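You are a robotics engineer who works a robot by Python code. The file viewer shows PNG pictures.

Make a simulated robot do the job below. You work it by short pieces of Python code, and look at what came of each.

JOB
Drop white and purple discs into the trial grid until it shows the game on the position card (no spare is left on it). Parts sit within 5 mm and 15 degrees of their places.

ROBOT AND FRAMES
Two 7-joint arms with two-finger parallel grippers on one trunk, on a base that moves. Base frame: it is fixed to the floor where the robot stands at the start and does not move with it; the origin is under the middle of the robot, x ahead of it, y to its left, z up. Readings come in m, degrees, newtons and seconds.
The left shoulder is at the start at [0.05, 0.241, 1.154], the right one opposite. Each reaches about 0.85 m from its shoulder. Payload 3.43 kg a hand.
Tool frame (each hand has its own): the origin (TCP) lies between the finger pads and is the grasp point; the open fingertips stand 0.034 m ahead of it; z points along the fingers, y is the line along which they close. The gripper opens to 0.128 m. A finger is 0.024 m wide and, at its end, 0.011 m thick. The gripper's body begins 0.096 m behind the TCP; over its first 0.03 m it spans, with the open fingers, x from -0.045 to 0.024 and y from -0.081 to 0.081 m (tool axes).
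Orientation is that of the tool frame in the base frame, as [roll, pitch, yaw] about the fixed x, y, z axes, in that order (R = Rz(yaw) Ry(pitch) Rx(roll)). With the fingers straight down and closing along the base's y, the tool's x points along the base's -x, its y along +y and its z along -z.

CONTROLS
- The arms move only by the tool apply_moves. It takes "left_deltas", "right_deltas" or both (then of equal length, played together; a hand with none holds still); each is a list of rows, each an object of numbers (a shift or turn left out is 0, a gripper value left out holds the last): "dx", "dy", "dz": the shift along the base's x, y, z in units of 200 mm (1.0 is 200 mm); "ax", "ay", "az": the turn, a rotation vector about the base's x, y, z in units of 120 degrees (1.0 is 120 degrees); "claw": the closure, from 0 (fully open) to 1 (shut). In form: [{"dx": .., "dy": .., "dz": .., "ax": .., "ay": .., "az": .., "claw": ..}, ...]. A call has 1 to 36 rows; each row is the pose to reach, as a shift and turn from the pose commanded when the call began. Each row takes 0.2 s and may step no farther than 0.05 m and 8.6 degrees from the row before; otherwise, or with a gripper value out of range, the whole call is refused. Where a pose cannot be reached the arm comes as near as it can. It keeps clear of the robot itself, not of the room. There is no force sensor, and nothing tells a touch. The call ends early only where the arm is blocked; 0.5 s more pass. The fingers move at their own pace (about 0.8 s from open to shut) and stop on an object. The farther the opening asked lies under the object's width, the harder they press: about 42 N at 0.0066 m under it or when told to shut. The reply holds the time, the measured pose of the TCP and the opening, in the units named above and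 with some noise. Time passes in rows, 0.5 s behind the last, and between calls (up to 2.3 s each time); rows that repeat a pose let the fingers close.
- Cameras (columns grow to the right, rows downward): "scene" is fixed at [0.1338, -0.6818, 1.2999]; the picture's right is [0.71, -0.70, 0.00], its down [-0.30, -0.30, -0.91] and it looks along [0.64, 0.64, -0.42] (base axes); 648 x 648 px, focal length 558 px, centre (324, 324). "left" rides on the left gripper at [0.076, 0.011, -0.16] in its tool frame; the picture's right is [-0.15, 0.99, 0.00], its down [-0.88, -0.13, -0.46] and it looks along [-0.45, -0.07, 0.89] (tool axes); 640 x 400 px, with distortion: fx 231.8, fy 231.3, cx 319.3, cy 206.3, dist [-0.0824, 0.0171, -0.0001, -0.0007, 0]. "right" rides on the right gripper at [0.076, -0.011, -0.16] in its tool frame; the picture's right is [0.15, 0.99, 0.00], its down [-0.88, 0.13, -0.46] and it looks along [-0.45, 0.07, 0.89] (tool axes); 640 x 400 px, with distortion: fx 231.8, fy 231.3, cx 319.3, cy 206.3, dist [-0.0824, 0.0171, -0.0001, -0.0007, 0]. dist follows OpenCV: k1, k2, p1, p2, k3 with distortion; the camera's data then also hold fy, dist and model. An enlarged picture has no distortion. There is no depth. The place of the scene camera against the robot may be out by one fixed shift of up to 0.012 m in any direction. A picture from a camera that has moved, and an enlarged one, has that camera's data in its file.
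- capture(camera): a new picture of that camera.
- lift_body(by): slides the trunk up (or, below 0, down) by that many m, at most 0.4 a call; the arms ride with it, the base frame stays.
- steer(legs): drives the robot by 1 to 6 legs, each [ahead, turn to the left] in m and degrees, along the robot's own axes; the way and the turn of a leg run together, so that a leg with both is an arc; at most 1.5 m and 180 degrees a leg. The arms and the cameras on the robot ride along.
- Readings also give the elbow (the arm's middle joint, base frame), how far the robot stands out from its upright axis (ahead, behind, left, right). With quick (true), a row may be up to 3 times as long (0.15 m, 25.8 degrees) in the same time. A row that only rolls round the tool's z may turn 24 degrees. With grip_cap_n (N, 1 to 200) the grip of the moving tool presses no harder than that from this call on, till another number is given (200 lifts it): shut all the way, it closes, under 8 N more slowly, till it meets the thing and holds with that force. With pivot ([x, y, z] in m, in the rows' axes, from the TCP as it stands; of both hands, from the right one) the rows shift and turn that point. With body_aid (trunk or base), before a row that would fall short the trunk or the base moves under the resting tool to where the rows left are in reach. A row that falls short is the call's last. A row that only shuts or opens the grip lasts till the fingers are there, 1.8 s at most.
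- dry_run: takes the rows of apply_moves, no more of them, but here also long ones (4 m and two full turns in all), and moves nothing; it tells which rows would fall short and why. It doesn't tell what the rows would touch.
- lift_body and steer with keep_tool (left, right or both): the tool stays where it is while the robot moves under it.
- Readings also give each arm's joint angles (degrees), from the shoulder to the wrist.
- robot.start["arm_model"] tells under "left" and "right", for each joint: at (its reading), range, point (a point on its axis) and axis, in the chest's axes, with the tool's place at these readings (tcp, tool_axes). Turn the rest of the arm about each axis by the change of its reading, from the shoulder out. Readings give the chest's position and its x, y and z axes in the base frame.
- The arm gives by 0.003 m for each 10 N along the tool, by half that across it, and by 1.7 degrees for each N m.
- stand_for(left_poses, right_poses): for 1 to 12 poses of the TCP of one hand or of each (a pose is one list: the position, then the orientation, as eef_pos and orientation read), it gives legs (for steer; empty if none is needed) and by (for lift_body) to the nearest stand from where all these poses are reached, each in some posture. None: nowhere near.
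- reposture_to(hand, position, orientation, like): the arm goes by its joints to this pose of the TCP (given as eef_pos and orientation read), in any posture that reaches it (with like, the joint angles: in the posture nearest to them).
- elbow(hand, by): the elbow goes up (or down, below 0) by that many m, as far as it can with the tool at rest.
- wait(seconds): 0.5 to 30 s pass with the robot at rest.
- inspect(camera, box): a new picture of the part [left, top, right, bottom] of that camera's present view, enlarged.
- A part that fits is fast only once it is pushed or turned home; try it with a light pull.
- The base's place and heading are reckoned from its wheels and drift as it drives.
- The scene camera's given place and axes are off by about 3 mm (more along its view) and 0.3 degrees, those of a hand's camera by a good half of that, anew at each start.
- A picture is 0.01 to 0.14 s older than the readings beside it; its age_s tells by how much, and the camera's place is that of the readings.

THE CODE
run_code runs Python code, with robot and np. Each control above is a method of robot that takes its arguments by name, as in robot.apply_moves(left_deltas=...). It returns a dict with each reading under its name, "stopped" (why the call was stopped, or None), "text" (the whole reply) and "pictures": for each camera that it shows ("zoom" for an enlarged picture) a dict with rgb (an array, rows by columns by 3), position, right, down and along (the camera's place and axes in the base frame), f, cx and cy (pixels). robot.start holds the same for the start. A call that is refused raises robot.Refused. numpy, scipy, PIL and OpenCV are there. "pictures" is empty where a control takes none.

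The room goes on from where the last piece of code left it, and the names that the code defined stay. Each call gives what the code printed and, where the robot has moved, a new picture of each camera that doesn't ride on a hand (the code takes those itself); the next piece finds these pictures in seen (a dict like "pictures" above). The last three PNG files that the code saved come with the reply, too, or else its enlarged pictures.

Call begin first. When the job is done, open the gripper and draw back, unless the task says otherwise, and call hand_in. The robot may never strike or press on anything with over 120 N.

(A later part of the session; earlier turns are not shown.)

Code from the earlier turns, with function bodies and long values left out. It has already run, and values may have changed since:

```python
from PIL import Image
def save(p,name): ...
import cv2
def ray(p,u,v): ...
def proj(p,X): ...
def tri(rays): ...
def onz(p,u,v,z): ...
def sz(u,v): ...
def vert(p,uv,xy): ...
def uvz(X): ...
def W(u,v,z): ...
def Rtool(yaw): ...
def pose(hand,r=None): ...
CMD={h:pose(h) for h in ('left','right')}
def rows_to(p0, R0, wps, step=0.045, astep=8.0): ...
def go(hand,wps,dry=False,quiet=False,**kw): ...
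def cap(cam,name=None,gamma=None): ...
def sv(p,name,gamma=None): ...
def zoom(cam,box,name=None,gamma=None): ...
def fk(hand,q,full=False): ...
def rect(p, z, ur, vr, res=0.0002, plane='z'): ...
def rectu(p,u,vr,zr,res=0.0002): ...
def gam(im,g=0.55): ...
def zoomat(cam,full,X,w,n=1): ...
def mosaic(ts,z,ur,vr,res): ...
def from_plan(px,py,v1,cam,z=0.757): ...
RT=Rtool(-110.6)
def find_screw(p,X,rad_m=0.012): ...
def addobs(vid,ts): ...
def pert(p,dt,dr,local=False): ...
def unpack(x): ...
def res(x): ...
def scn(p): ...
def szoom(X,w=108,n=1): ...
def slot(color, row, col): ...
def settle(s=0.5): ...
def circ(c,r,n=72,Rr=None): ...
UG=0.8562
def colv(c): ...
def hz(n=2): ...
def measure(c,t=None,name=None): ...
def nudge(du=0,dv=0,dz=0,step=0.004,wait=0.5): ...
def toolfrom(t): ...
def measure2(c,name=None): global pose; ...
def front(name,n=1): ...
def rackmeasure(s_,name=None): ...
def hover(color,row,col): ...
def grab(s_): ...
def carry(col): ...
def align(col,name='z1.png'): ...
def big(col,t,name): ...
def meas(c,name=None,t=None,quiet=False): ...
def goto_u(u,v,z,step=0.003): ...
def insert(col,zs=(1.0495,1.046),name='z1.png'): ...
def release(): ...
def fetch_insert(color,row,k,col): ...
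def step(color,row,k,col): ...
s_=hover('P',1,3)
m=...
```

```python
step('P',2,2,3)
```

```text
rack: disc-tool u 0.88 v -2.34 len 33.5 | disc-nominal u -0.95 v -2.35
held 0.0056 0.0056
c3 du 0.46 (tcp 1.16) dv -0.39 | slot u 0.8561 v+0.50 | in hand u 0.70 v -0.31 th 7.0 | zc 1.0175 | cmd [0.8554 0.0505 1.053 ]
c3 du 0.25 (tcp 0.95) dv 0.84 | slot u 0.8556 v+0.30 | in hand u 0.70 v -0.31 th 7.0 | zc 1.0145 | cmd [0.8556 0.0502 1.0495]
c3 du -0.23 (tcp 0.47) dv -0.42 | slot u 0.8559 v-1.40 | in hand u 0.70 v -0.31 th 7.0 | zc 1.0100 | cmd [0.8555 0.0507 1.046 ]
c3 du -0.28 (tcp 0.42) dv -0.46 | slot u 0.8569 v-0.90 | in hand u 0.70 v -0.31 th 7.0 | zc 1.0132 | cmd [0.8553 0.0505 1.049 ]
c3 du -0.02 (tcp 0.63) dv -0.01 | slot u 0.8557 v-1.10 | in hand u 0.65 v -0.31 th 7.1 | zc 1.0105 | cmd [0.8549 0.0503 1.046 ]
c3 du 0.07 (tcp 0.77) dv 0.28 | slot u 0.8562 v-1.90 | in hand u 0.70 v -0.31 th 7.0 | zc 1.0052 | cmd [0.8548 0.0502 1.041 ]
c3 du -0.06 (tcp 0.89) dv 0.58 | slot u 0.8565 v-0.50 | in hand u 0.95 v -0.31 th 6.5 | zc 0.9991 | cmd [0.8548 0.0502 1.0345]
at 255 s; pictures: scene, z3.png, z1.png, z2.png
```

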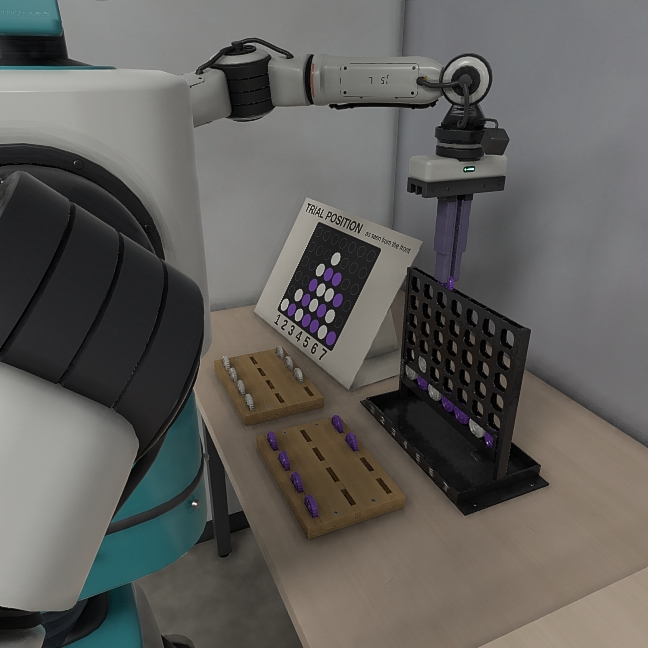

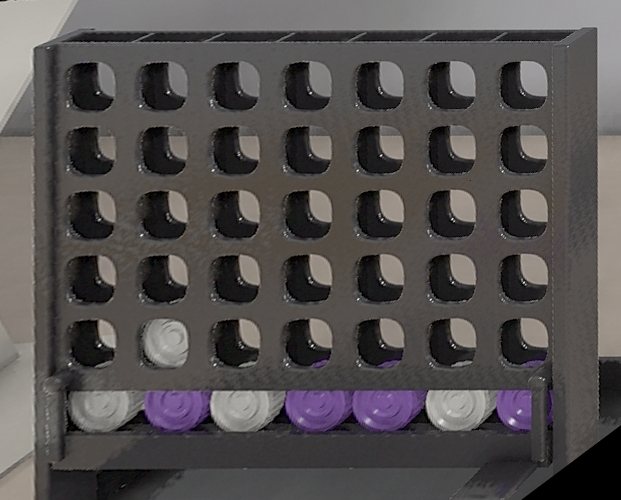

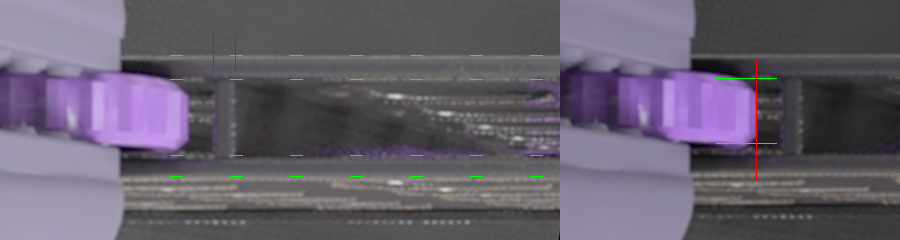

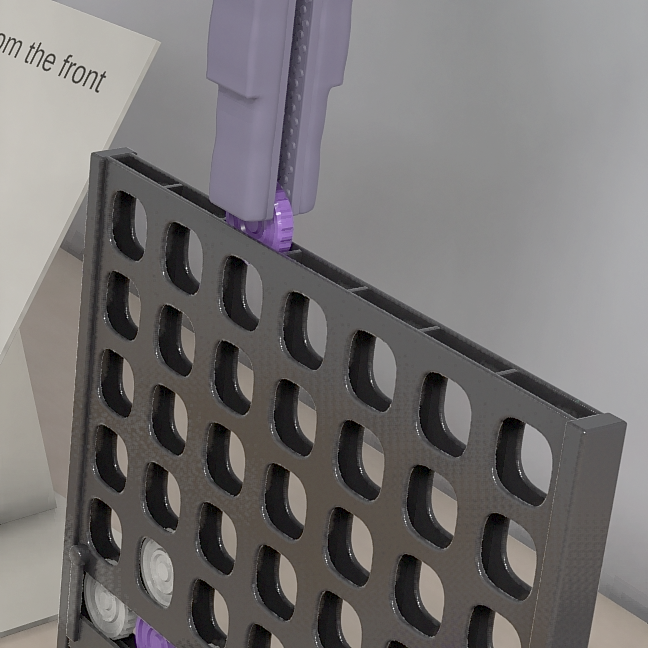

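```python
step('W',2,2,4)
```

```text
rack: disc-tool u 1.81 v -1.05 len 33.2 | disc-nominal u 0.15 v -1.70
held 0.0056 0.0055
c4 du 0.27 (tcp 0.97) dv 0.29 | slot u 0.8561 v-0.30 | in hand u 0.70 v -0.31 th 7.2 | zc 1.0167 | cmd [0.8554 0.0148 1.053 ]
c4 du -0.17 (tcp 0.48) dv -0.49 | slot u 0.8567 v-2.40 | in hand u 0.65 v -0.31 th 7.1 | zc 1.0136 | cmd [0.8554 0.015  1.0495]
c4 du -0.07 (tcp 0.63) dv -0.46 | slot u 0.8564 v-1.10 | in hand u 0.70 v -0.31 th 7.2 | zc 1.0089 | cmd [0.8551 0.0147 1.046 ]
c4 du 0.32 (tcp 0.97) dv 0.81 | slot u 0.8567 v-0.30 | in hand u 0.65 v -0.31 th 7.1 | zc 1.0138 | cmd [0.8549 0.0145 1.049 ]
c4 du -0.12 (tcp 0.53) dv -0.33 | slot u 0.8555 v-0.70 | in hand u 0.65 v -0.31 th 7.1 | zc 1.0108 | cmd [0.8548 0.0148 1.046 ]
c4 du 0.30 (tcp 0.95) dv 0.78 | slot u 0.8560 v+0.80 | in hand u 0.65 v -0.31 th 7.1 | zc 1.0140 | cmd [0.8546 0.0147 1.049 ]
c4 du 0.74 (tcp 1.39) dv -0.81 | slot u 0.8564 v-1.10 | in hand u 0.65 v -0.31 th 7.1 | zc 1.0101 | cmd [0.8546 0.0151 1.046 ]
c4 du 1.17 (tcp 1.87) dv 0.21 | slot u 0.8567 v-0.20 | in hand u 0.70 v -0.31 th 7.2 | zc 1.0133 | cmd [0.8548 0.0147 1.049 ]
c4 du -0.22 (tcp 0.43) dv -0.36 | slot u 0.8570 v-0.20 | in hand u 0.65 v -0.31 th 7.1 | zc 1.0098 | cmd [0.8553 0.0148 1.046 ]
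c4 du 0.11 (tcp 0.81) dv 0.41 | slot u 0.8571 v+0.10 | in hand u 0.70 v -0.31 th 7.2 | zc 1.0122 | cmd [0.8551 0.0146 1.049 ]
c4 du 0.84 (tcp 1.54) dv -0.23 | slot u 0.8559 v-1.40 | in hand u 0.70 v -0.31 th 7.2 | zc 1.0103 | cmd [0.855  0.0148 1.046 ]
Traceback (most recent call last):
  File "code50", line 1, in <module>
    step('W',2,2,4)
    ~~~~^^^^^^^^^^^
  File "code43", line 4, in step
    m=fetch_insert(color,row,k,col); sv(szoom(W(UG,0.012,0.97),150),'z2.png',0.6)
  File "code42", line 4, in fetch_insert
    s_=hover(color,row,k); grab(s_); carry(col); m=insert(col)
                                                   ~~~~~~^^^^^
  File "code41", line 16, in insert
    k+=1; assert k<5,'not aligned'
                 ^^^
AssertionError: not aligned
at 282 s; pictures: scene, z3.png, z1.png
```

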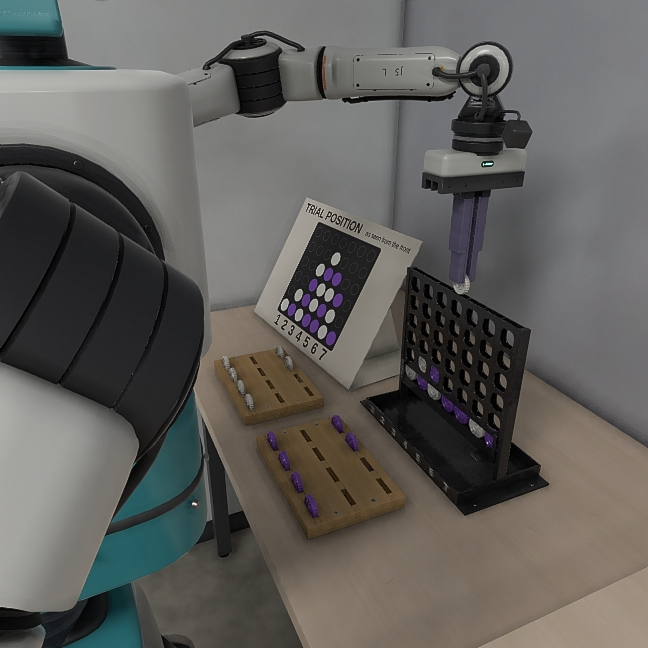

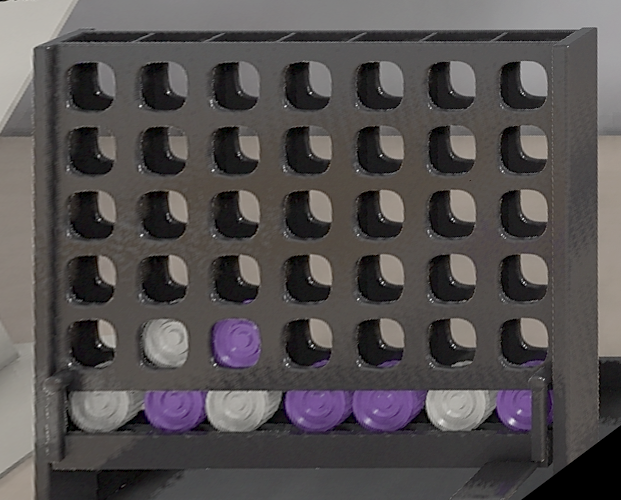

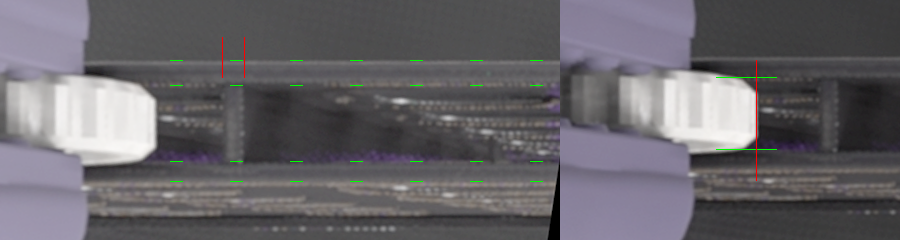

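```python
goto_u(0.8551,0.0148,1.060); goto_u(0.8551,0.0148,1.053)
try:
    m=insert(4)
finally:
    sv(szoom(W(UG,0.012,0.97),150),'z2.png',0.6)
```

```text
c4 du 0.22 (tcp 0.92) dv -0.29 | slot u 0.8559 v-0.10 | in hand u 0.70 v -0.31 th 7.2 | zc 1.0174 | cmd [0.8551 0.0148 1.053 ]
c4 du 0.19 (tcp 0.89) dv -0.11 | slot u 0.8557 v-0.80 | in hand u 0.70 v -0.31 th 7.2 | zc 1.0143 | cmd [0.855  0.0145 1.0495]
c4 du 0.07 (tcp 0.72) dv -0.50 | slot u 0.8561 v-1.20 | in hand u 0.65 v -0.31 th 7.1 | zc 1.0098 | cmd [0.8549 0.0144 1.046 ]
c4 du 0.49 (tcp 1.19) dv 0.09 | slot u 0.8561 v-0.50 | in hand u 0.70 v -0.31 th 7.2 | zc 1.0041 | cmd [0.8549 0.0143 1.041 ]
c4 du 0.26 (tcp 1.26) dv 0.55 | slot u 0.8568 v-1.00 | in hand u 1.00 v -0.31 th 6.6 | zc 0.9989 | cmd [0.8549 0.0143 1.0345]
at 290 s; pictures: scene, z1.png, z2.png
```

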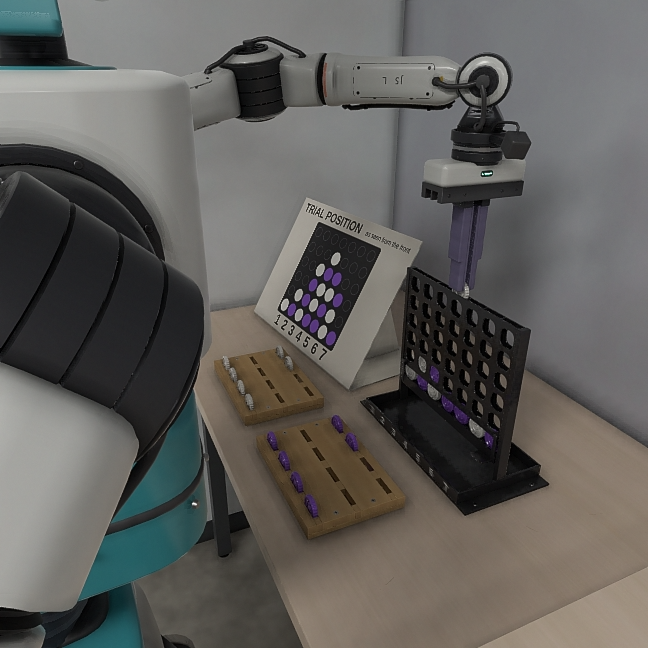

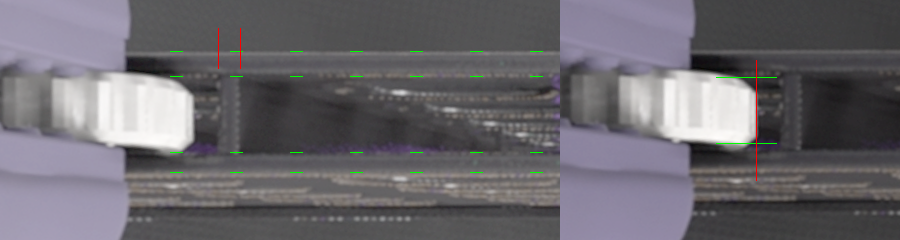

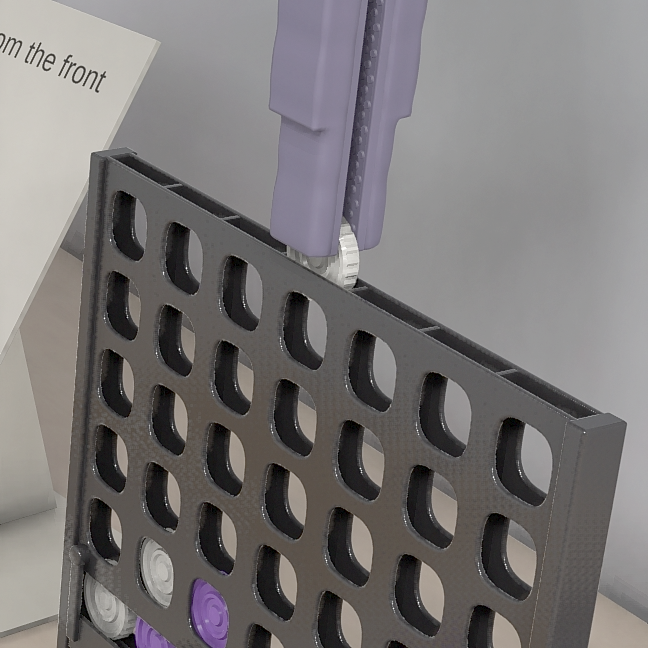

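```python
step('P',2,1,5)
```

```text
rack: disc-tool u 0.30 v -1.78 len 33.7 | disc-nominal u -0.25 v -1.65
held 0.0054 0.0053
c5 du -0.55 (tcp 0.15) dv 0.28 | slot u 0.8549 v-1.10 | in hand u 0.70 v -0.41 th 7.2 | zc 1.0159 | cmd [ 0.8554 -0.0211  1.053 ]
c5 du 0.27 (tcp 0.97) dv 0.39 | slot u 0.8558 v-0.60 | in hand u 0.70 v -0.41 th 7.2 | zc 1.0143 | cmd [ 0.8545 -0.0208  1.0495]
c5 du 0.81 (tcp 1.51) dv -1.25 | slot u 0.8575 v-0.10 | in hand u 0.70 v -0.41 th 7.2 | zc 1.0108 | cmd [ 0.8545 -0.0205  1.046 ]
c5 du 0.09 (tcp 0.79) dv 0.07 | slot u 0.8562 v-1.50 | in hand u 0.70 v -0.41 th 7.2 | zc 1.0114 | cmd [ 0.8548 -0.0211  1.049 ]
c5 du 0.24 (tcp 0.94) dv 0.71 | slot u 0.8557 v-1.00 | in hand u 0.70 v -0.41 th 7.2 | zc 1.0107 | cmd [ 0.8547 -0.0212  1.046 ]
c5 du 0.89 (tcp 1.64) dv 0.52 | slot u 0.8560 v-0.40 | in hand u 0.75 v -0.41 th 7.3 | zc 1.0072 | cmd [ 0.8547 -0.021   1.041 ]
c5 du 0.60 (tcp 1.35) dv 0.53 | slot u 0.8561 v-0.20 | in hand u 0.75 v -0.41 th 7.1 | zc 0.9982 | cmd [ 0.8547 -0.021   1.0345]
at 312 s; pictures: scene, z3.png, z1.png, z2.png
```

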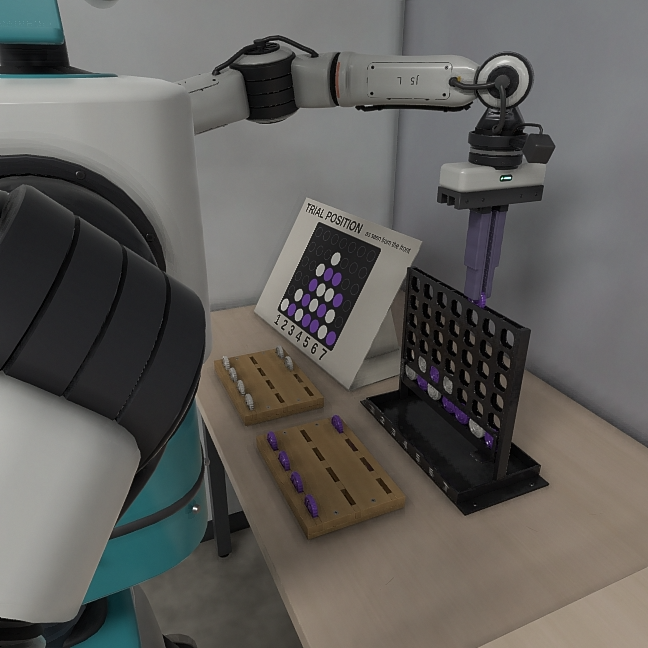

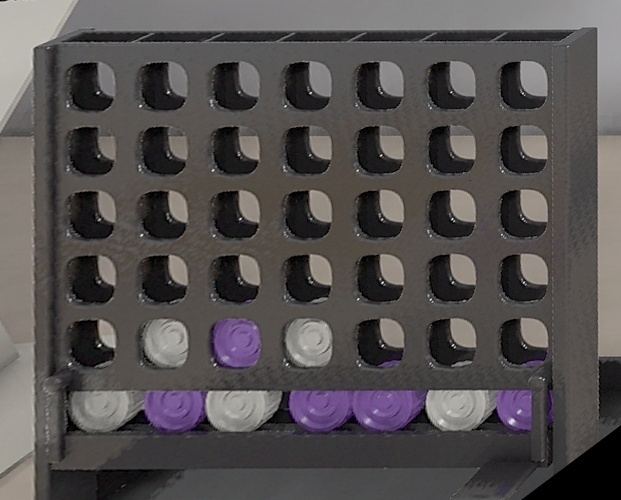

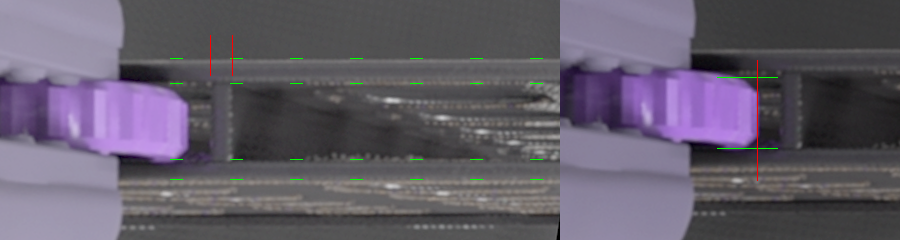

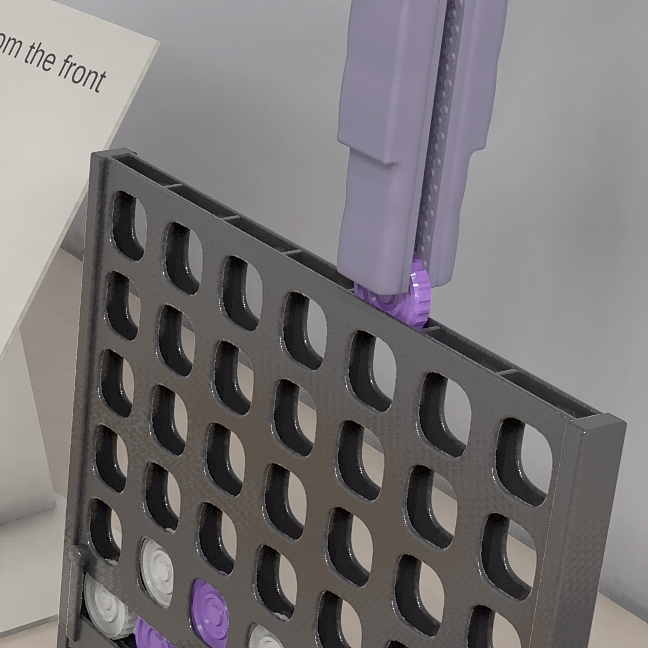

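```python
step('W',2,1,6)
```

```text
rack: disc-tool u 0.56 v -1.07 len 33.2 | disc-nominal u 0.15 v -2.00
held 0.0057 0.0057
c6 du -0.07 (tcp 0.48) dv 1.22 | slot u 0.8561 v-0.10 | in hand u 0.55 v -0.91 th 7.3 | zc 1.0171 | cmd [ 0.8554 -0.0568  1.053 ]
c6 du 0.06 (tcp 0.66) dv -0.31 | slot u 0.8543 v-0.30 | in hand u 0.60 v -0.91 th 7.2 | zc 1.0139 | cmd [ 0.855  -0.0556  1.0495]
c6 du 0.64 (tcp 1.24) dv -0.29 | slot u 0.8567 v-0.20 | in hand u 0.60 v -0.91 th 7.2 | zc 1.0099 | cmd [ 0.8549 -0.0558  1.046 ]
c6 du 0.68 (tcp 1.33) dv -0.26 | slot u 0.8569 v-0.30 | in hand u 0.65 v -0.91 th 7.3 | zc 1.0055 | cmd [ 0.855  -0.0559  1.041 ]
c6 du 0.35 (tcp 1.25) dv 0.23 | slot u 0.8563 v+0.30 | in hand u 0.90 v -0.91 th 6.6 | zc 0.9995 | cmd [ 0.855  -0.0559  1.0345]
at 333 s; pictures: scene, z3.png, z1.png, z2.png
```

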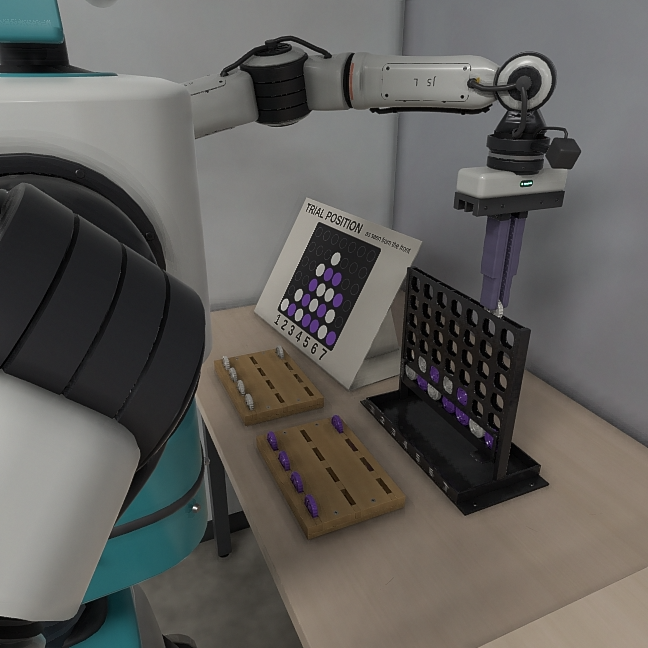

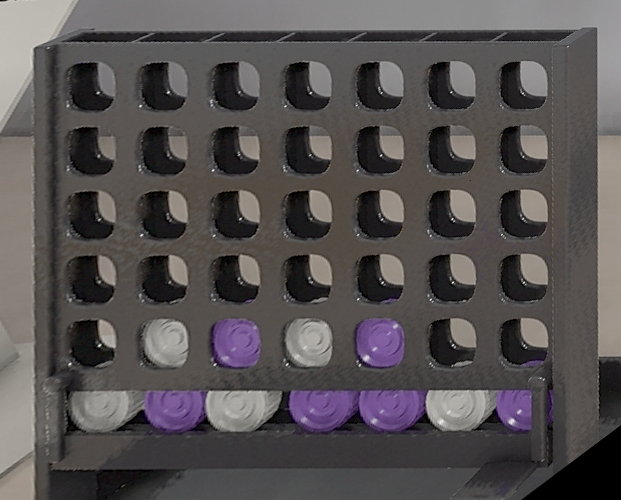

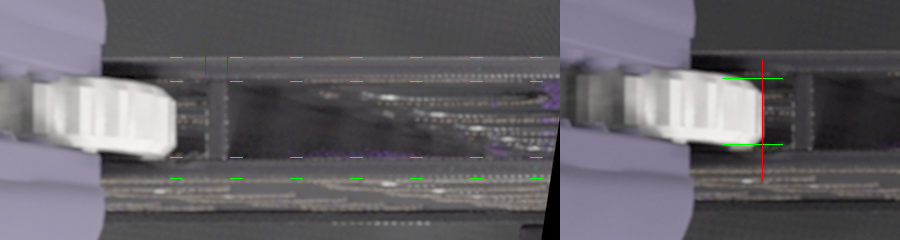

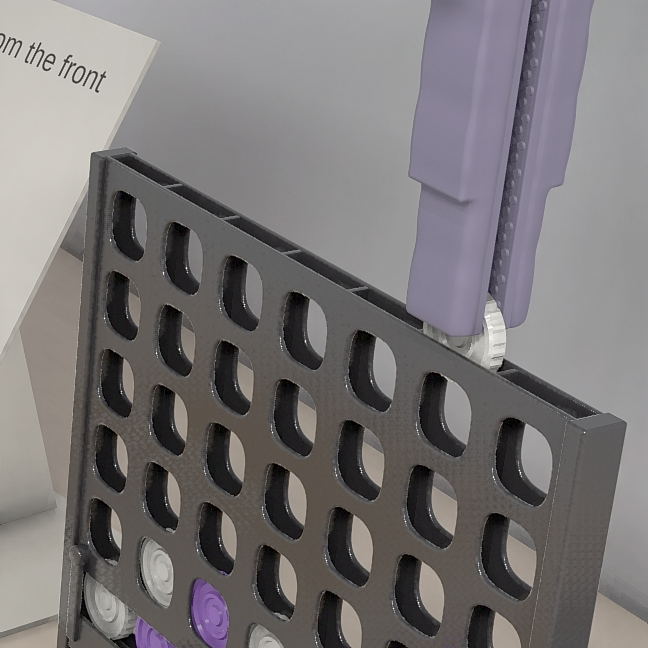

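```python
step('P',2,0,3)
```

```text
rack: disc-tool u 0.01 v 0.97 len 33.8 | disc-nominal u 0.35 v 1.10
held 0.0055 0.0055
c3 du -0.71 (tcp 0.09) dv 0.77 | slot u 0.8563 v-0.20 | in hand u 0.80 v -1.21 th 7.0 | zc 1.0152 | cmd [0.8554 0.0505 1.053 ]
c3 du 0.38 (tcp 1.13) dv -0.06 | slot u 0.8564 v-1.40 | in hand u 0.75 v -1.21 th 7.1 | zc 1.0131 | cmd [0.8544 0.0513 1.0495]
c3 du 0.40 (tcp 1.20) dv 0.03 | slot u 0.8562 v-0.60 | in hand u 0.80 v -1.21 th 7.0 | zc 1.0108 | cmd [0.8544 0.0513 1.046 ]
c3 du 0.33 (tcp 1.08) dv -0.14 | slot u 0.8553 v+0.50 | in hand u 0.75 v -1.21 th 7.1 | zc 1.0054 | cmd [0.8545 0.0513 1.041 ]
c3 du 0.03 (tcp 1.03) dv -0.09 | slot u 0.8566 v-0.70 | in hand u 1.00 v -1.21 th 6.6 | zc 0.9988 | cmd [0.8545 0.0513 1.0345]
at 353 s; pictures: scene, z3.png, z1.png, z2.png
```

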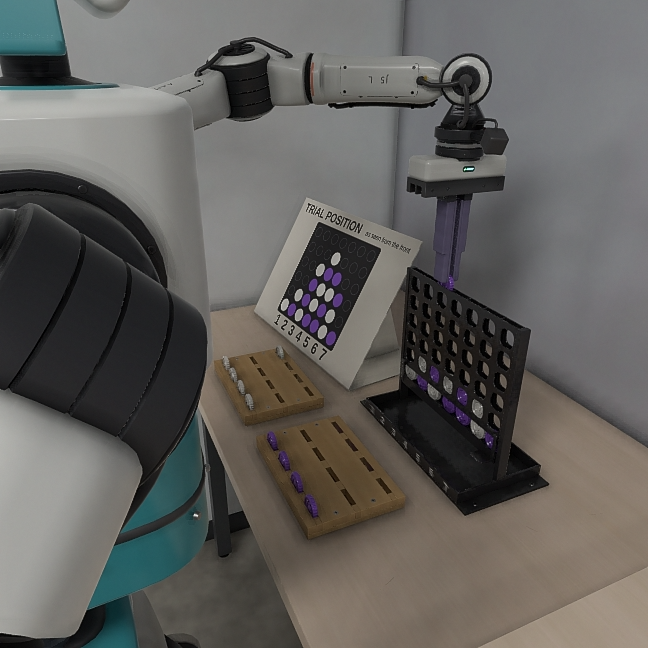

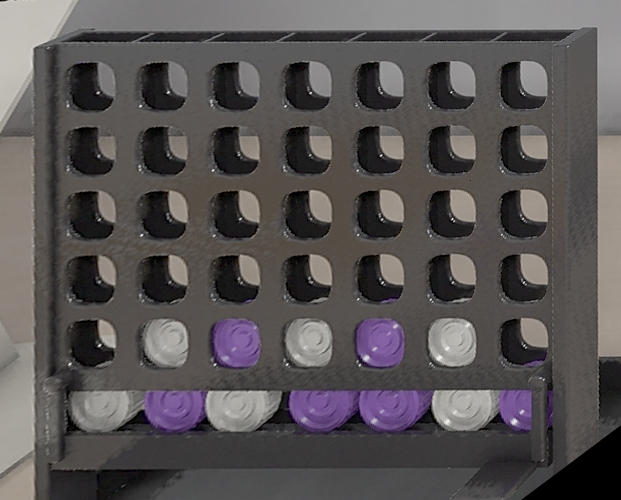

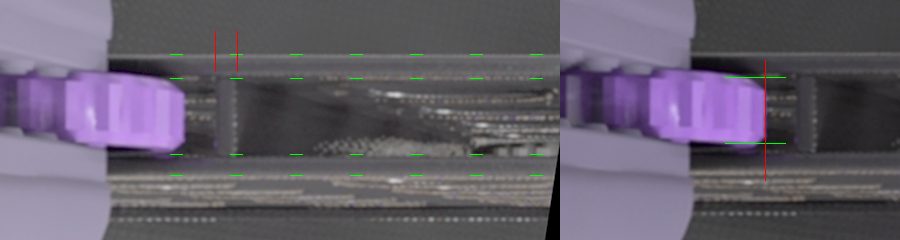

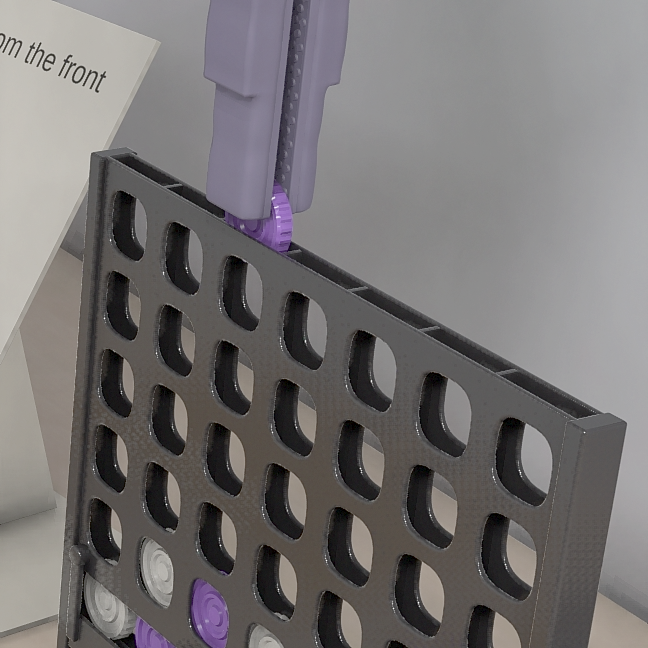

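```python
release(); front('z3.png')
def lowrows(name,z0=0.785,z1=0.865):
    ts=[szoom(W(0.855,v,(z0+z1)/2),108,2) for v in (0.09,0.015,-0.06)]
    out=None
    for t in ts:
        im=rectu(t,0.853,(-0.12,0.15),(z0,z1),0.0002); m=cv2.erode((im.max(2)>0).astype(np.uint8),np.ones((3,3)))>0
        if out is None: out=np.zeros_like(im)
        out[m]=im[m]
    out=gam(out,0.6).copy()
    for c in range(1,8):
        x=int((0.15-colv(c))/0.0002); cv2.line(out,(x,out.shape[0]-60),(x,out.shape[0]),(0,255,0),1)
    Image.fromarray(out).save(name)
lowrows('z2.png')
```

```text
at 356 s; pictures: scene, z3.png, z2.png
```

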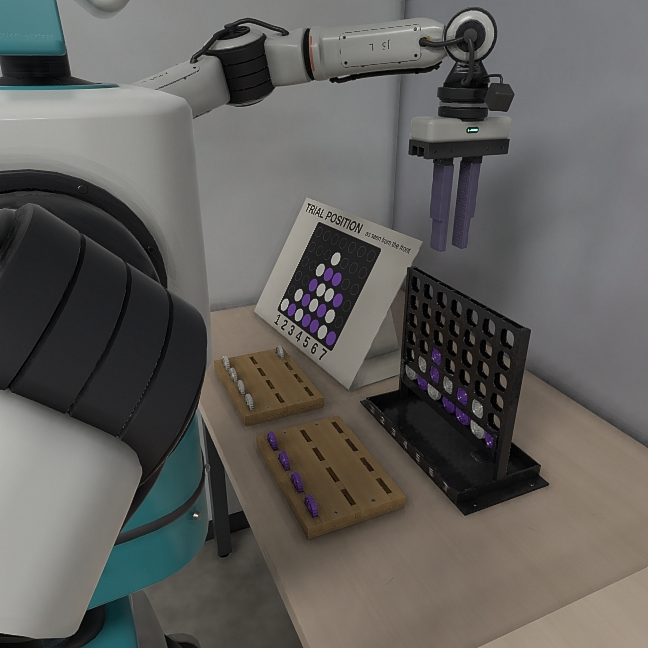

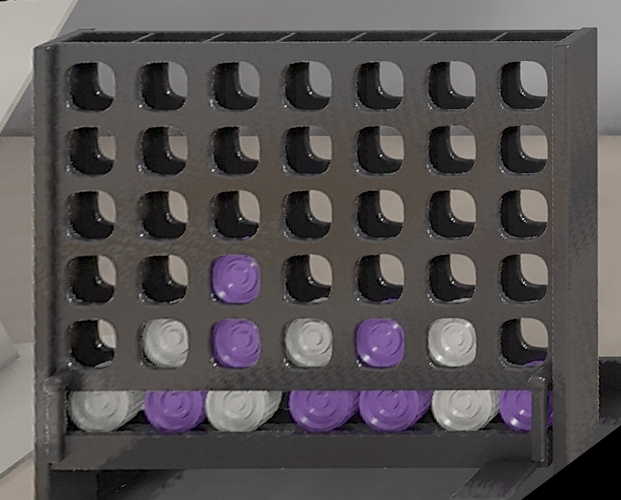

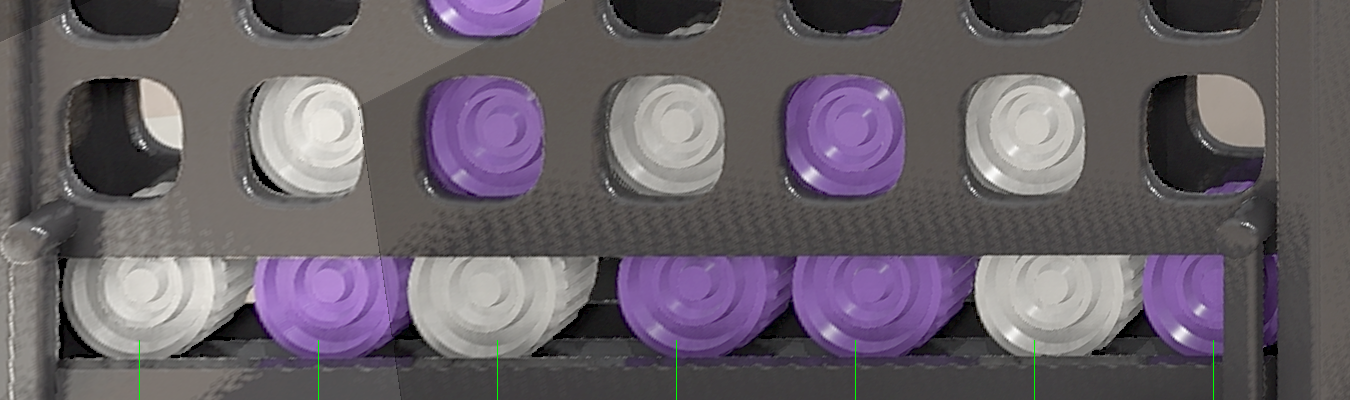

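```python
m=fetch_insert('W',0,3,4); sv(szoom(W(UG,0.012,0.97),150),'z2.png',0.6)
```

```text
rack: disc-tool u 1.09 v -2.21 len 33.1 | disc-nominal u -0.15 v -2.65
held 0.0056 0.0056
c4 du 0.68 (tcp 1.43) dv 0.33 | slot u 0.8584 v-0.40 | in hand u 0.75 v -0.91 th 7.1 | zc 1.0170 | cmd [0.8554 0.0148 1.053 ]
c4 du -0.62 (tcp 0.03) dv -0.18 | slot u 0.8561 v-0.20 | in hand u 0.65 v -0.91 th 7.1 | zc 1.0133 | cmd [0.8558 0.0151 1.0495]
c4 du 0.76 (tcp 1.41) dv -0.01 | slot u 0.8573 v+0.20 | in hand u 0.65 v -0.81 th 7.1 | zc 1.0095 | cmd [0.8552 0.015  1.046 ]
c4 du 0.34 (tcp 0.99) dv 1.21 | slot u 0.8566 v+1.30 | in hand u 0.65 v -0.91 th 7.1 | zc 1.0144 | cmd [0.8554 0.015  1.049 ]
c4 du 0.85 (tcp 1.50) dv -0.43 | slot u 0.8556 v-1.50 | in hand u 0.65 v -0.91 th 7.1 | zc 1.0098 | cmd [0.8554 0.0156 1.046 ]
c4 du 0.36 (tcp 1.01) dv 0.30 | slot u 0.8558 v+0.40 | in hand u 0.65 v -0.91 th 7.1 | zc 1.0131 | cmd [0.8557 0.0154 1.049 ]
c4 du 0.13 (tcp 0.78) dv -0.44 | slot u 0.8569 v-1.10 | in hand u 0.65 v -0.91 th 7.1 | zc 1.0099 | cmd [0.8558 0.0156 1.046 ]
c4 du 0.21 (tcp 0.86) dv -0.28 | slot u 0.8557 v-0.70 | in hand u 0.65 v -0.91 th 7.1 | zc 1.0039 | cmd [0.8558 0.0155 1.041 ]
c4 du -0.04 (tcp 0.91) dv 0.07 | slot u 0.8552 v-0.30 | in hand u 0.95 v -0.91 th 6.5 | zc 0.9980 | cmd [0.8558 0.0155 1.0345]
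at 381 s; pictures: scene, z1.png, z2.png
```

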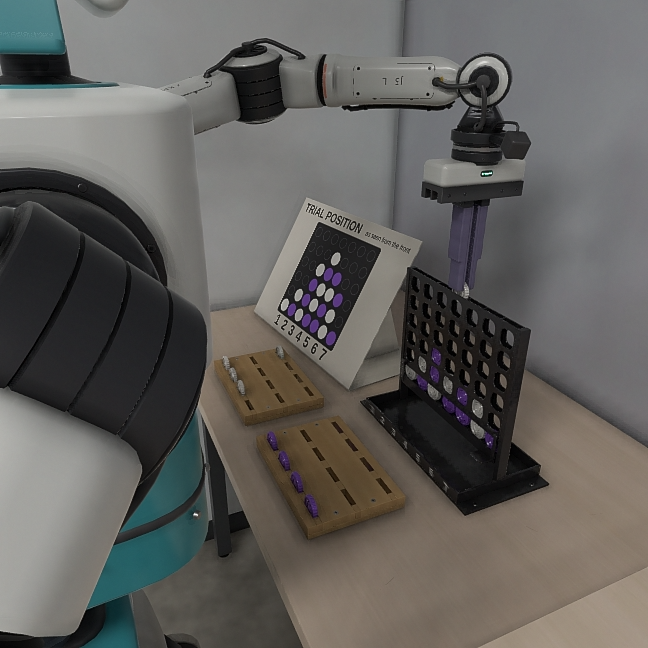

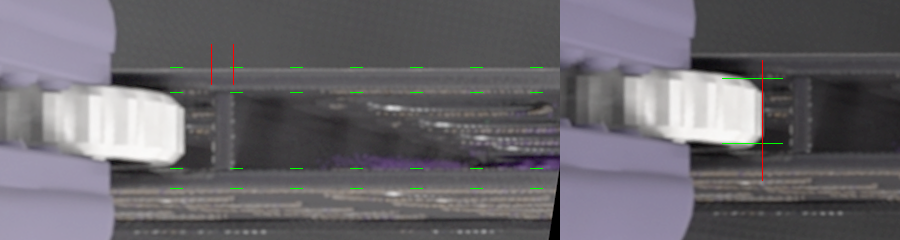

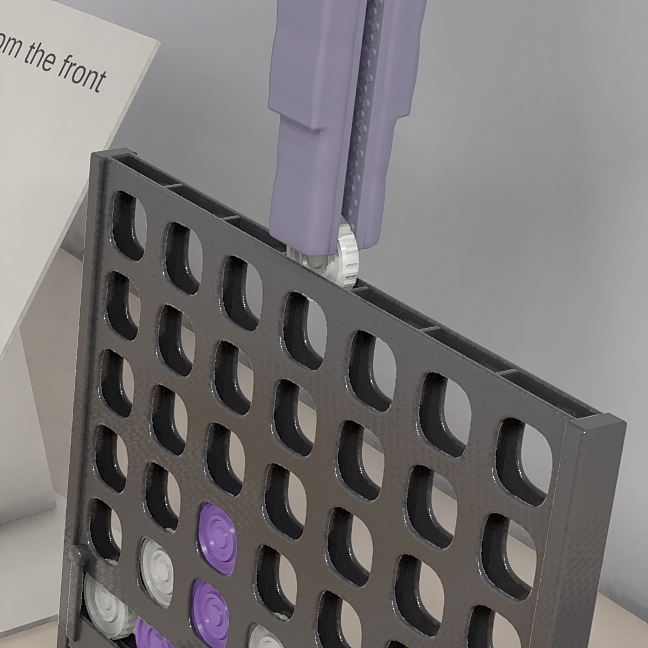

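```python
release(); front('z3.png')
s_=slot('P',0,0); c=uvz(CMD['left'][0])
r=go('left',[(W(0.70,(c[1]+s_[1])/2,1.08),RT,None),(W(*s_,0.90),RT,None),(W(*s_,0.80),RT,None)],dry=True)
assert 'every row' in r['text']
m=fetch_insert('P',0,0,6); sv(szoom(W(UG,0.012,0.97),150),'z2.png',0.6)
```

```text
every row is in reach
rack: disc-tool u 1.12 v 0.90 len 32.9 | disc-nominal u -0.45 v -0.75
held 0.0059 0.0059
c6 du 0.53 (tcp 1.23) dv 1.32 | slot u 0.8556 v+1.10 | in hand u 0.70 v -1.01 th 7.2 | zc 1.0167 | cmd [ 0.8554 -0.0568  1.053 ]
c6 du -0.00 (tcp 0.75) dv 0.21 | slot u 0.8565 v-0.40 | in hand u 0.75 v -1.01 th 7.1 | zc 1.0134 | cmd [ 0.8556 -0.0555  1.0495]
c6 du 0.93 (tcp 1.63) dv -0.55 | slot u 0.8564 v-0.40 | in hand u 0.70 v -1.01 th 7.2 | zc 1.0104 | cmd [ 0.8554 -0.0554  1.046 ]
c6 du -0.22 (tcp 0.48) dv -0.18 | slot u 0.8563 v-0.50 | in hand u 0.70 v -1.01 th 7.2 | zc 1.0129 | cmd [ 0.8558 -0.0557  1.049 ]
c6 du -0.07 (tcp 0.63) dv -0.13 | slot u 0.8555 v-0.40 | in hand u 0.70 v -1.01 th 7.2 | zc 1.0093 | cmd [ 0.8555 -0.0558  1.046 ]
c6 du 0.46 (tcp 1.16) dv -0.06 | slot u 0.8552 v-1.10 | in hand u 0.70 v -1.01 th 7.2 | zc 1.0127 | cmd [ 0.8553 -0.0559  1.049 ]
c6 du 0.50 (tcp 1.30) dv -0.07 | slot u 0.8559 v-0.40 | in hand u 0.80 v -1.01 th 7.2 | zc 1.0097 | cmd [ 0.8553 -0.0559  1.046 ]
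c6 du 0.53 (tcp 1.33) dv 0.22 | slot u 0.8569 v-0.50 | in hand u 0.80 v -1.01 th 7.2 | zc 1.0054 | cmd [ 0.8554 -0.056   1.041 ]
c6 du 0.22 (tcp 1.22) dv -0.12 | slot u 0.8574 v-0.40 | in hand u 1.00 v -0.91 th 6.6 | zc 0.9985 | cmd [ 0.8554 -0.056   1.0345]
at 405 s; pictures: scene, z3.png, z1.png, z2.png
```

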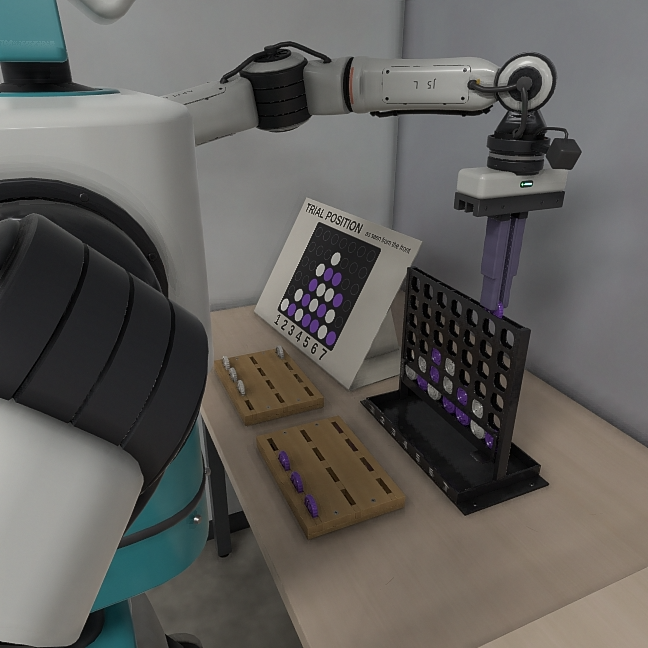

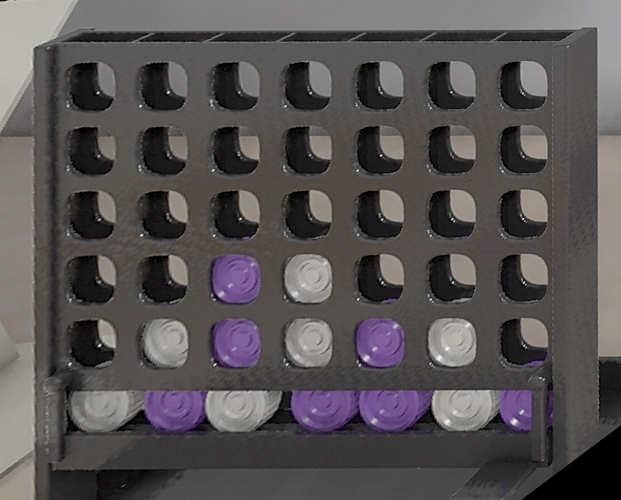

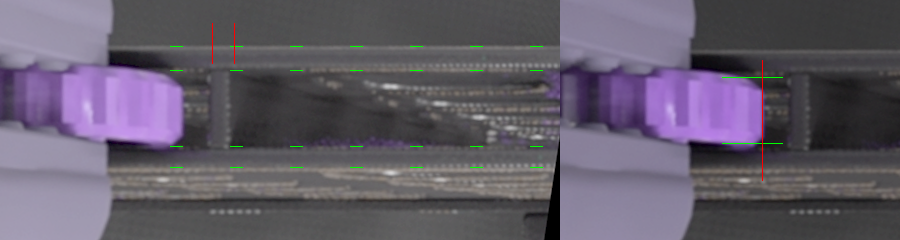

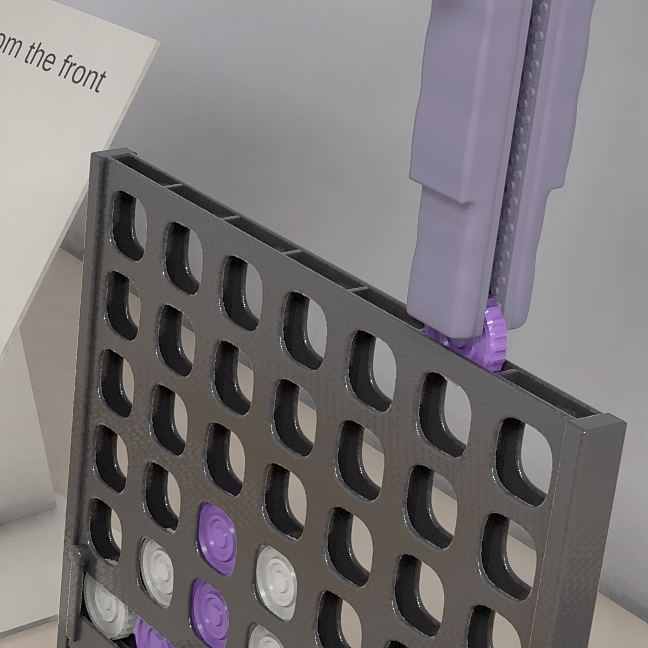

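```python
release(); front('z3.png'); lowrows('z2.png')
```

```text
at 408 s; pictures: scene, z3.png, z2.png
```

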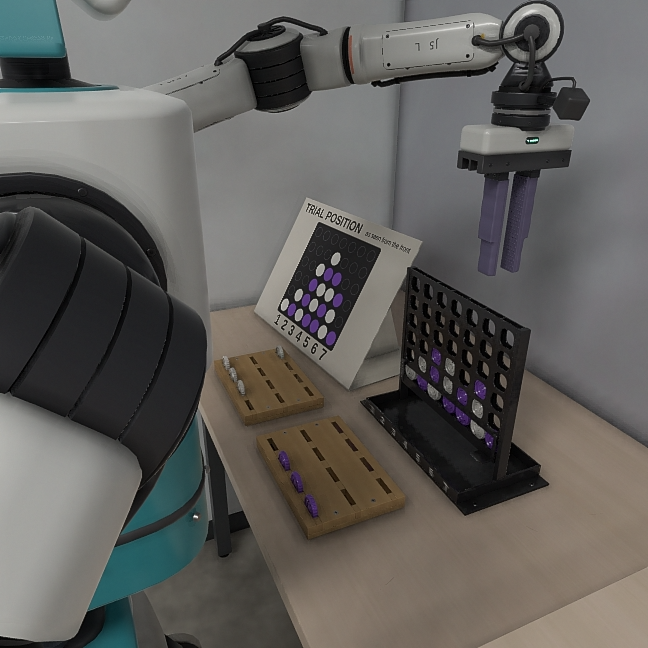

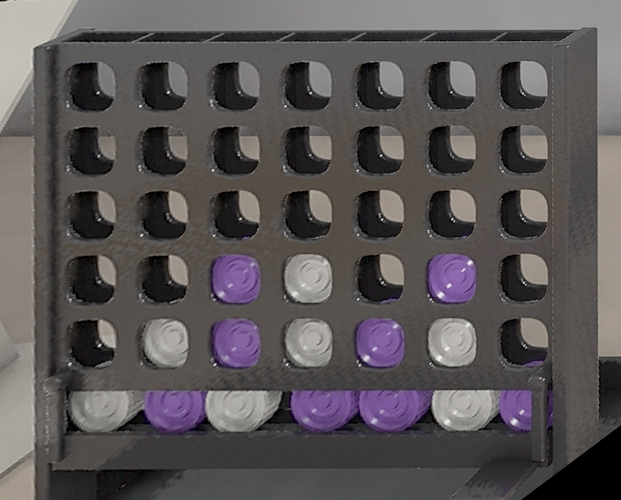

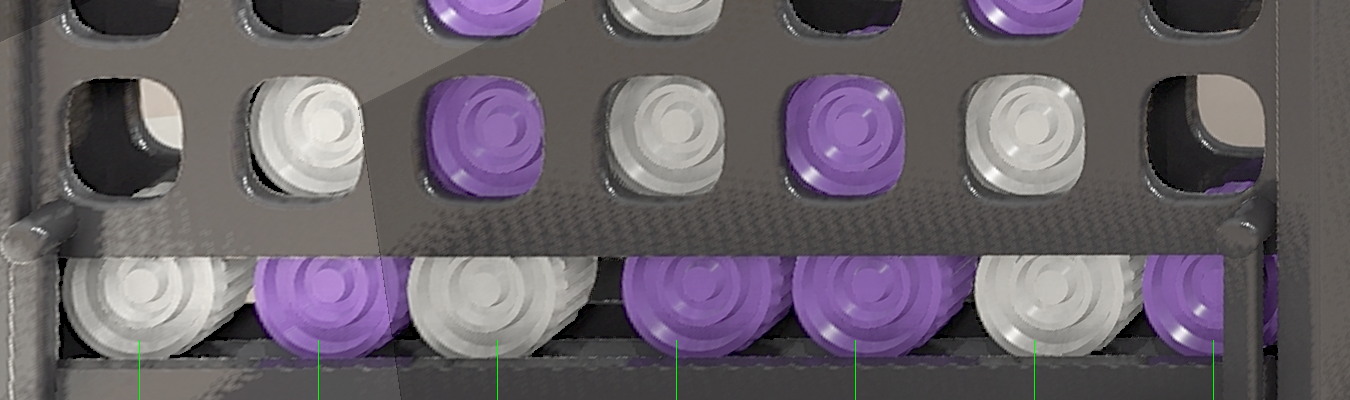

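```python
m=fetch_insert('W',0,2,5); sv(szoom(W(UG,0.012,0.97),150),'z2.png',0.6)
```

```text
rack: disc-tool u -0.06 v -1.85 len 33.1 | disc-nominal u 0.15 v -1.65
held 0.0053 0.0053
c5 du 0.02 (tcp 0.82) dv 1.08 | slot u 0.8555 v-0.10 | in hand u 0.80 v -0.81 th 7.0 | zc 1.0170 | cmd [ 0.8554 -0.0211  1.053 ]
c5 du 0.09 (tcp 0.89) dv -0.30 | slot u 0.8555 v-0.80 | in hand u 0.80 v -0.81 th 7.0 | zc 1.0127 | cmd [ 0.8551 -0.02    1.0495]
c5 du 0.15 (tcp 0.90) dv 0.11 | slot u 0.8550 v+0.00 | in hand u 0.75 v -0.81 th 7.1 | zc 1.0102 | cmd [ 0.855  -0.0202  1.046 ]
c5 du -0.05 (tcp 0.70) dv -0.11 | slot u 0.8560 v-1.10 | in hand u 0.75 v -0.81 th 7.1 | zc 1.0047 | cmd [ 0.8549 -0.0201  1.041 ]
c5 du 0.41 (tcp 1.46) dv 0.19 | slot u 0.8569 v-0.10 | in hand u 1.05 v -0.81 th 6.5 | zc 0.9989 | cmd [ 0.8549 -0.0201  1.0345]
at 426 s; pictures: scene, z1.png, z2.png
```

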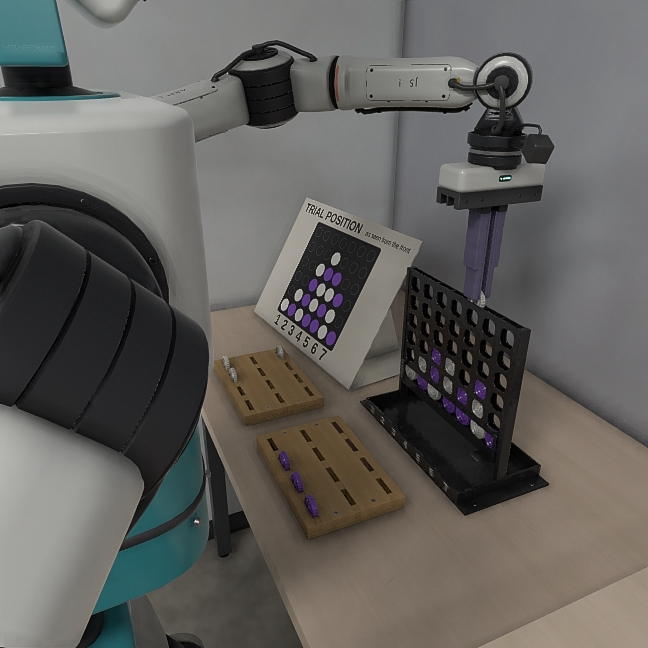

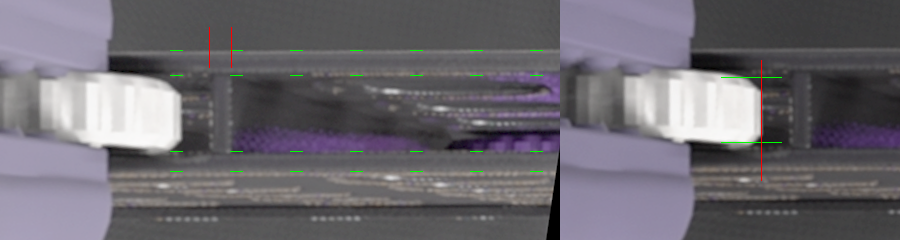

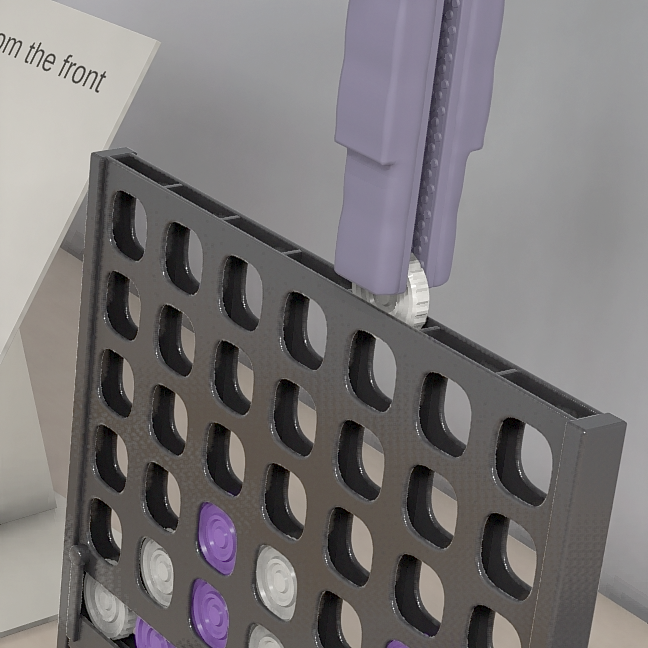

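```python
def step2(color,row,k,col):
    release(); front('z3.png')
    s_=slot(color,row,k); c=uvz(CMD['left'][0])
    r=go('left',[(W(0.70,(c[1]+s_[1])/2,1.08),RT,None),(W(*s_,0.90),RT,None),(W(*s_,0.80),RT,None)],dry=True)
    assert 'every row' in r['text']
    m=fetch_insert(color,row,k,col); sv(szoom(W(UG,0.012,0.97),150),'z2.png',0.6)
step2('P',0,1,4)
```

```text
every row is in reach
rack: disc-tool u 0.12 v -2.04 len 33.3 | disc-nominal u 0.35 v -1.35
held 0.0054 0.0054
c4 du 0.17 (tcp 0.97) dv 0.19 | slot u 0.8563 v-1.60 | in hand u 0.80 v -0.31 th 7.0 | zc 1.0176 | cmd [0.8554 0.0148 1.053 ]
c4 du 0.17 (tcp 0.97) dv -4.58 | slot u 0.8559 v-5.40 | in hand u 0.80 v -0.31 th 7.0 | zc 1.0123 | cmd [0.8553 0.0149 1.0495]
c4 du 0.54 (tcp 1.34) dv 3.19 | slot u 0.8565 v+0.10 | in hand u 0.80 v -0.31 th 7.0 | zc 1.0100 | cmd [0.8552 0.0119 1.046 ]
c4 du 0.68 (tcp 1.43) dv 1.04 | slot u 0.8567 v-0.90 | in hand u 0.75 v -0.21 th 7.1 | zc 1.0119 | cmd [0.8553 0.0135 1.049 ]
c4 du -0.37 (tcp 0.38) dv 0.59 | slot u 0.8557 v-0.60 | in hand u 0.75 v -0.21 th 7.1 | zc 1.0093 | cmd [0.8555 0.014  1.046 ]
c4 du 0.47 (tcp 1.22) dv 0.11 | slot u 0.8562 v-0.50 | in hand u 0.75 v -0.31 th 7.1 | zc 1.0114 | cmd [0.8552 0.0147 1.049 ]
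c4 du 0.59 (tcp 1.29) dv 1.43 | slot u 0.8570 v+1.10 | in hand u 0.70 v -0.31 th 7.0 | zc 1.0109 | cmd [0.8552 0.0147 1.046 ]
c4 du 0.29 (tcp 0.99) dv -0.45 | slot u 0.8560 v+0.40 | in hand u 0.70 v -0.31 th 7.0 | zc 1.0119 | cmd [0.8554 0.0154 1.049 ]
c4 du 0.44 (tcp 1.14) dv -1.26 | slot u 0.8566 v-0.20 | in hand u 0.70 v -0.31 th 7.0 | zc 1.0113 | cmd [0.8554 0.0153 1.046 ]
c4 du 0.29 (tcp 1.04) dv 0.69 | slot u 0.8561 v+1.10 | in hand u 0.75 v -0.21 th 7.1 | zc 1.0124 | cmd [0.8555 0.0147 1.049 ]
c4 du 0.47 (tcp 1.17) dv 1.10 | slot u 0.8564 v+0.70 | in hand u 0.70 v -0.31 th 7.0 | zc 1.0108 | cmd [0.8555 0.0149 1.046 ]
c4 du 0.42 (tcp 1.17) dv 0.09 | slot u 0.8560 v-0.40 | in hand u 0.75 v -0.31 th 7.1 | zc 1.0052 | cmd [0.8555 0.0152 1.041 ]
c4 du -0.19 (tcp 0.81) dv -0.19 | slot u 0.8561 v+0.10 | in hand u 1.00 v -0.31 th 6.6 | zc 0.9988 | cmd [0.8555 0.0152 1.0345]
at 456 s; pictures: scene, z3.png, z1.png, z2.png
```

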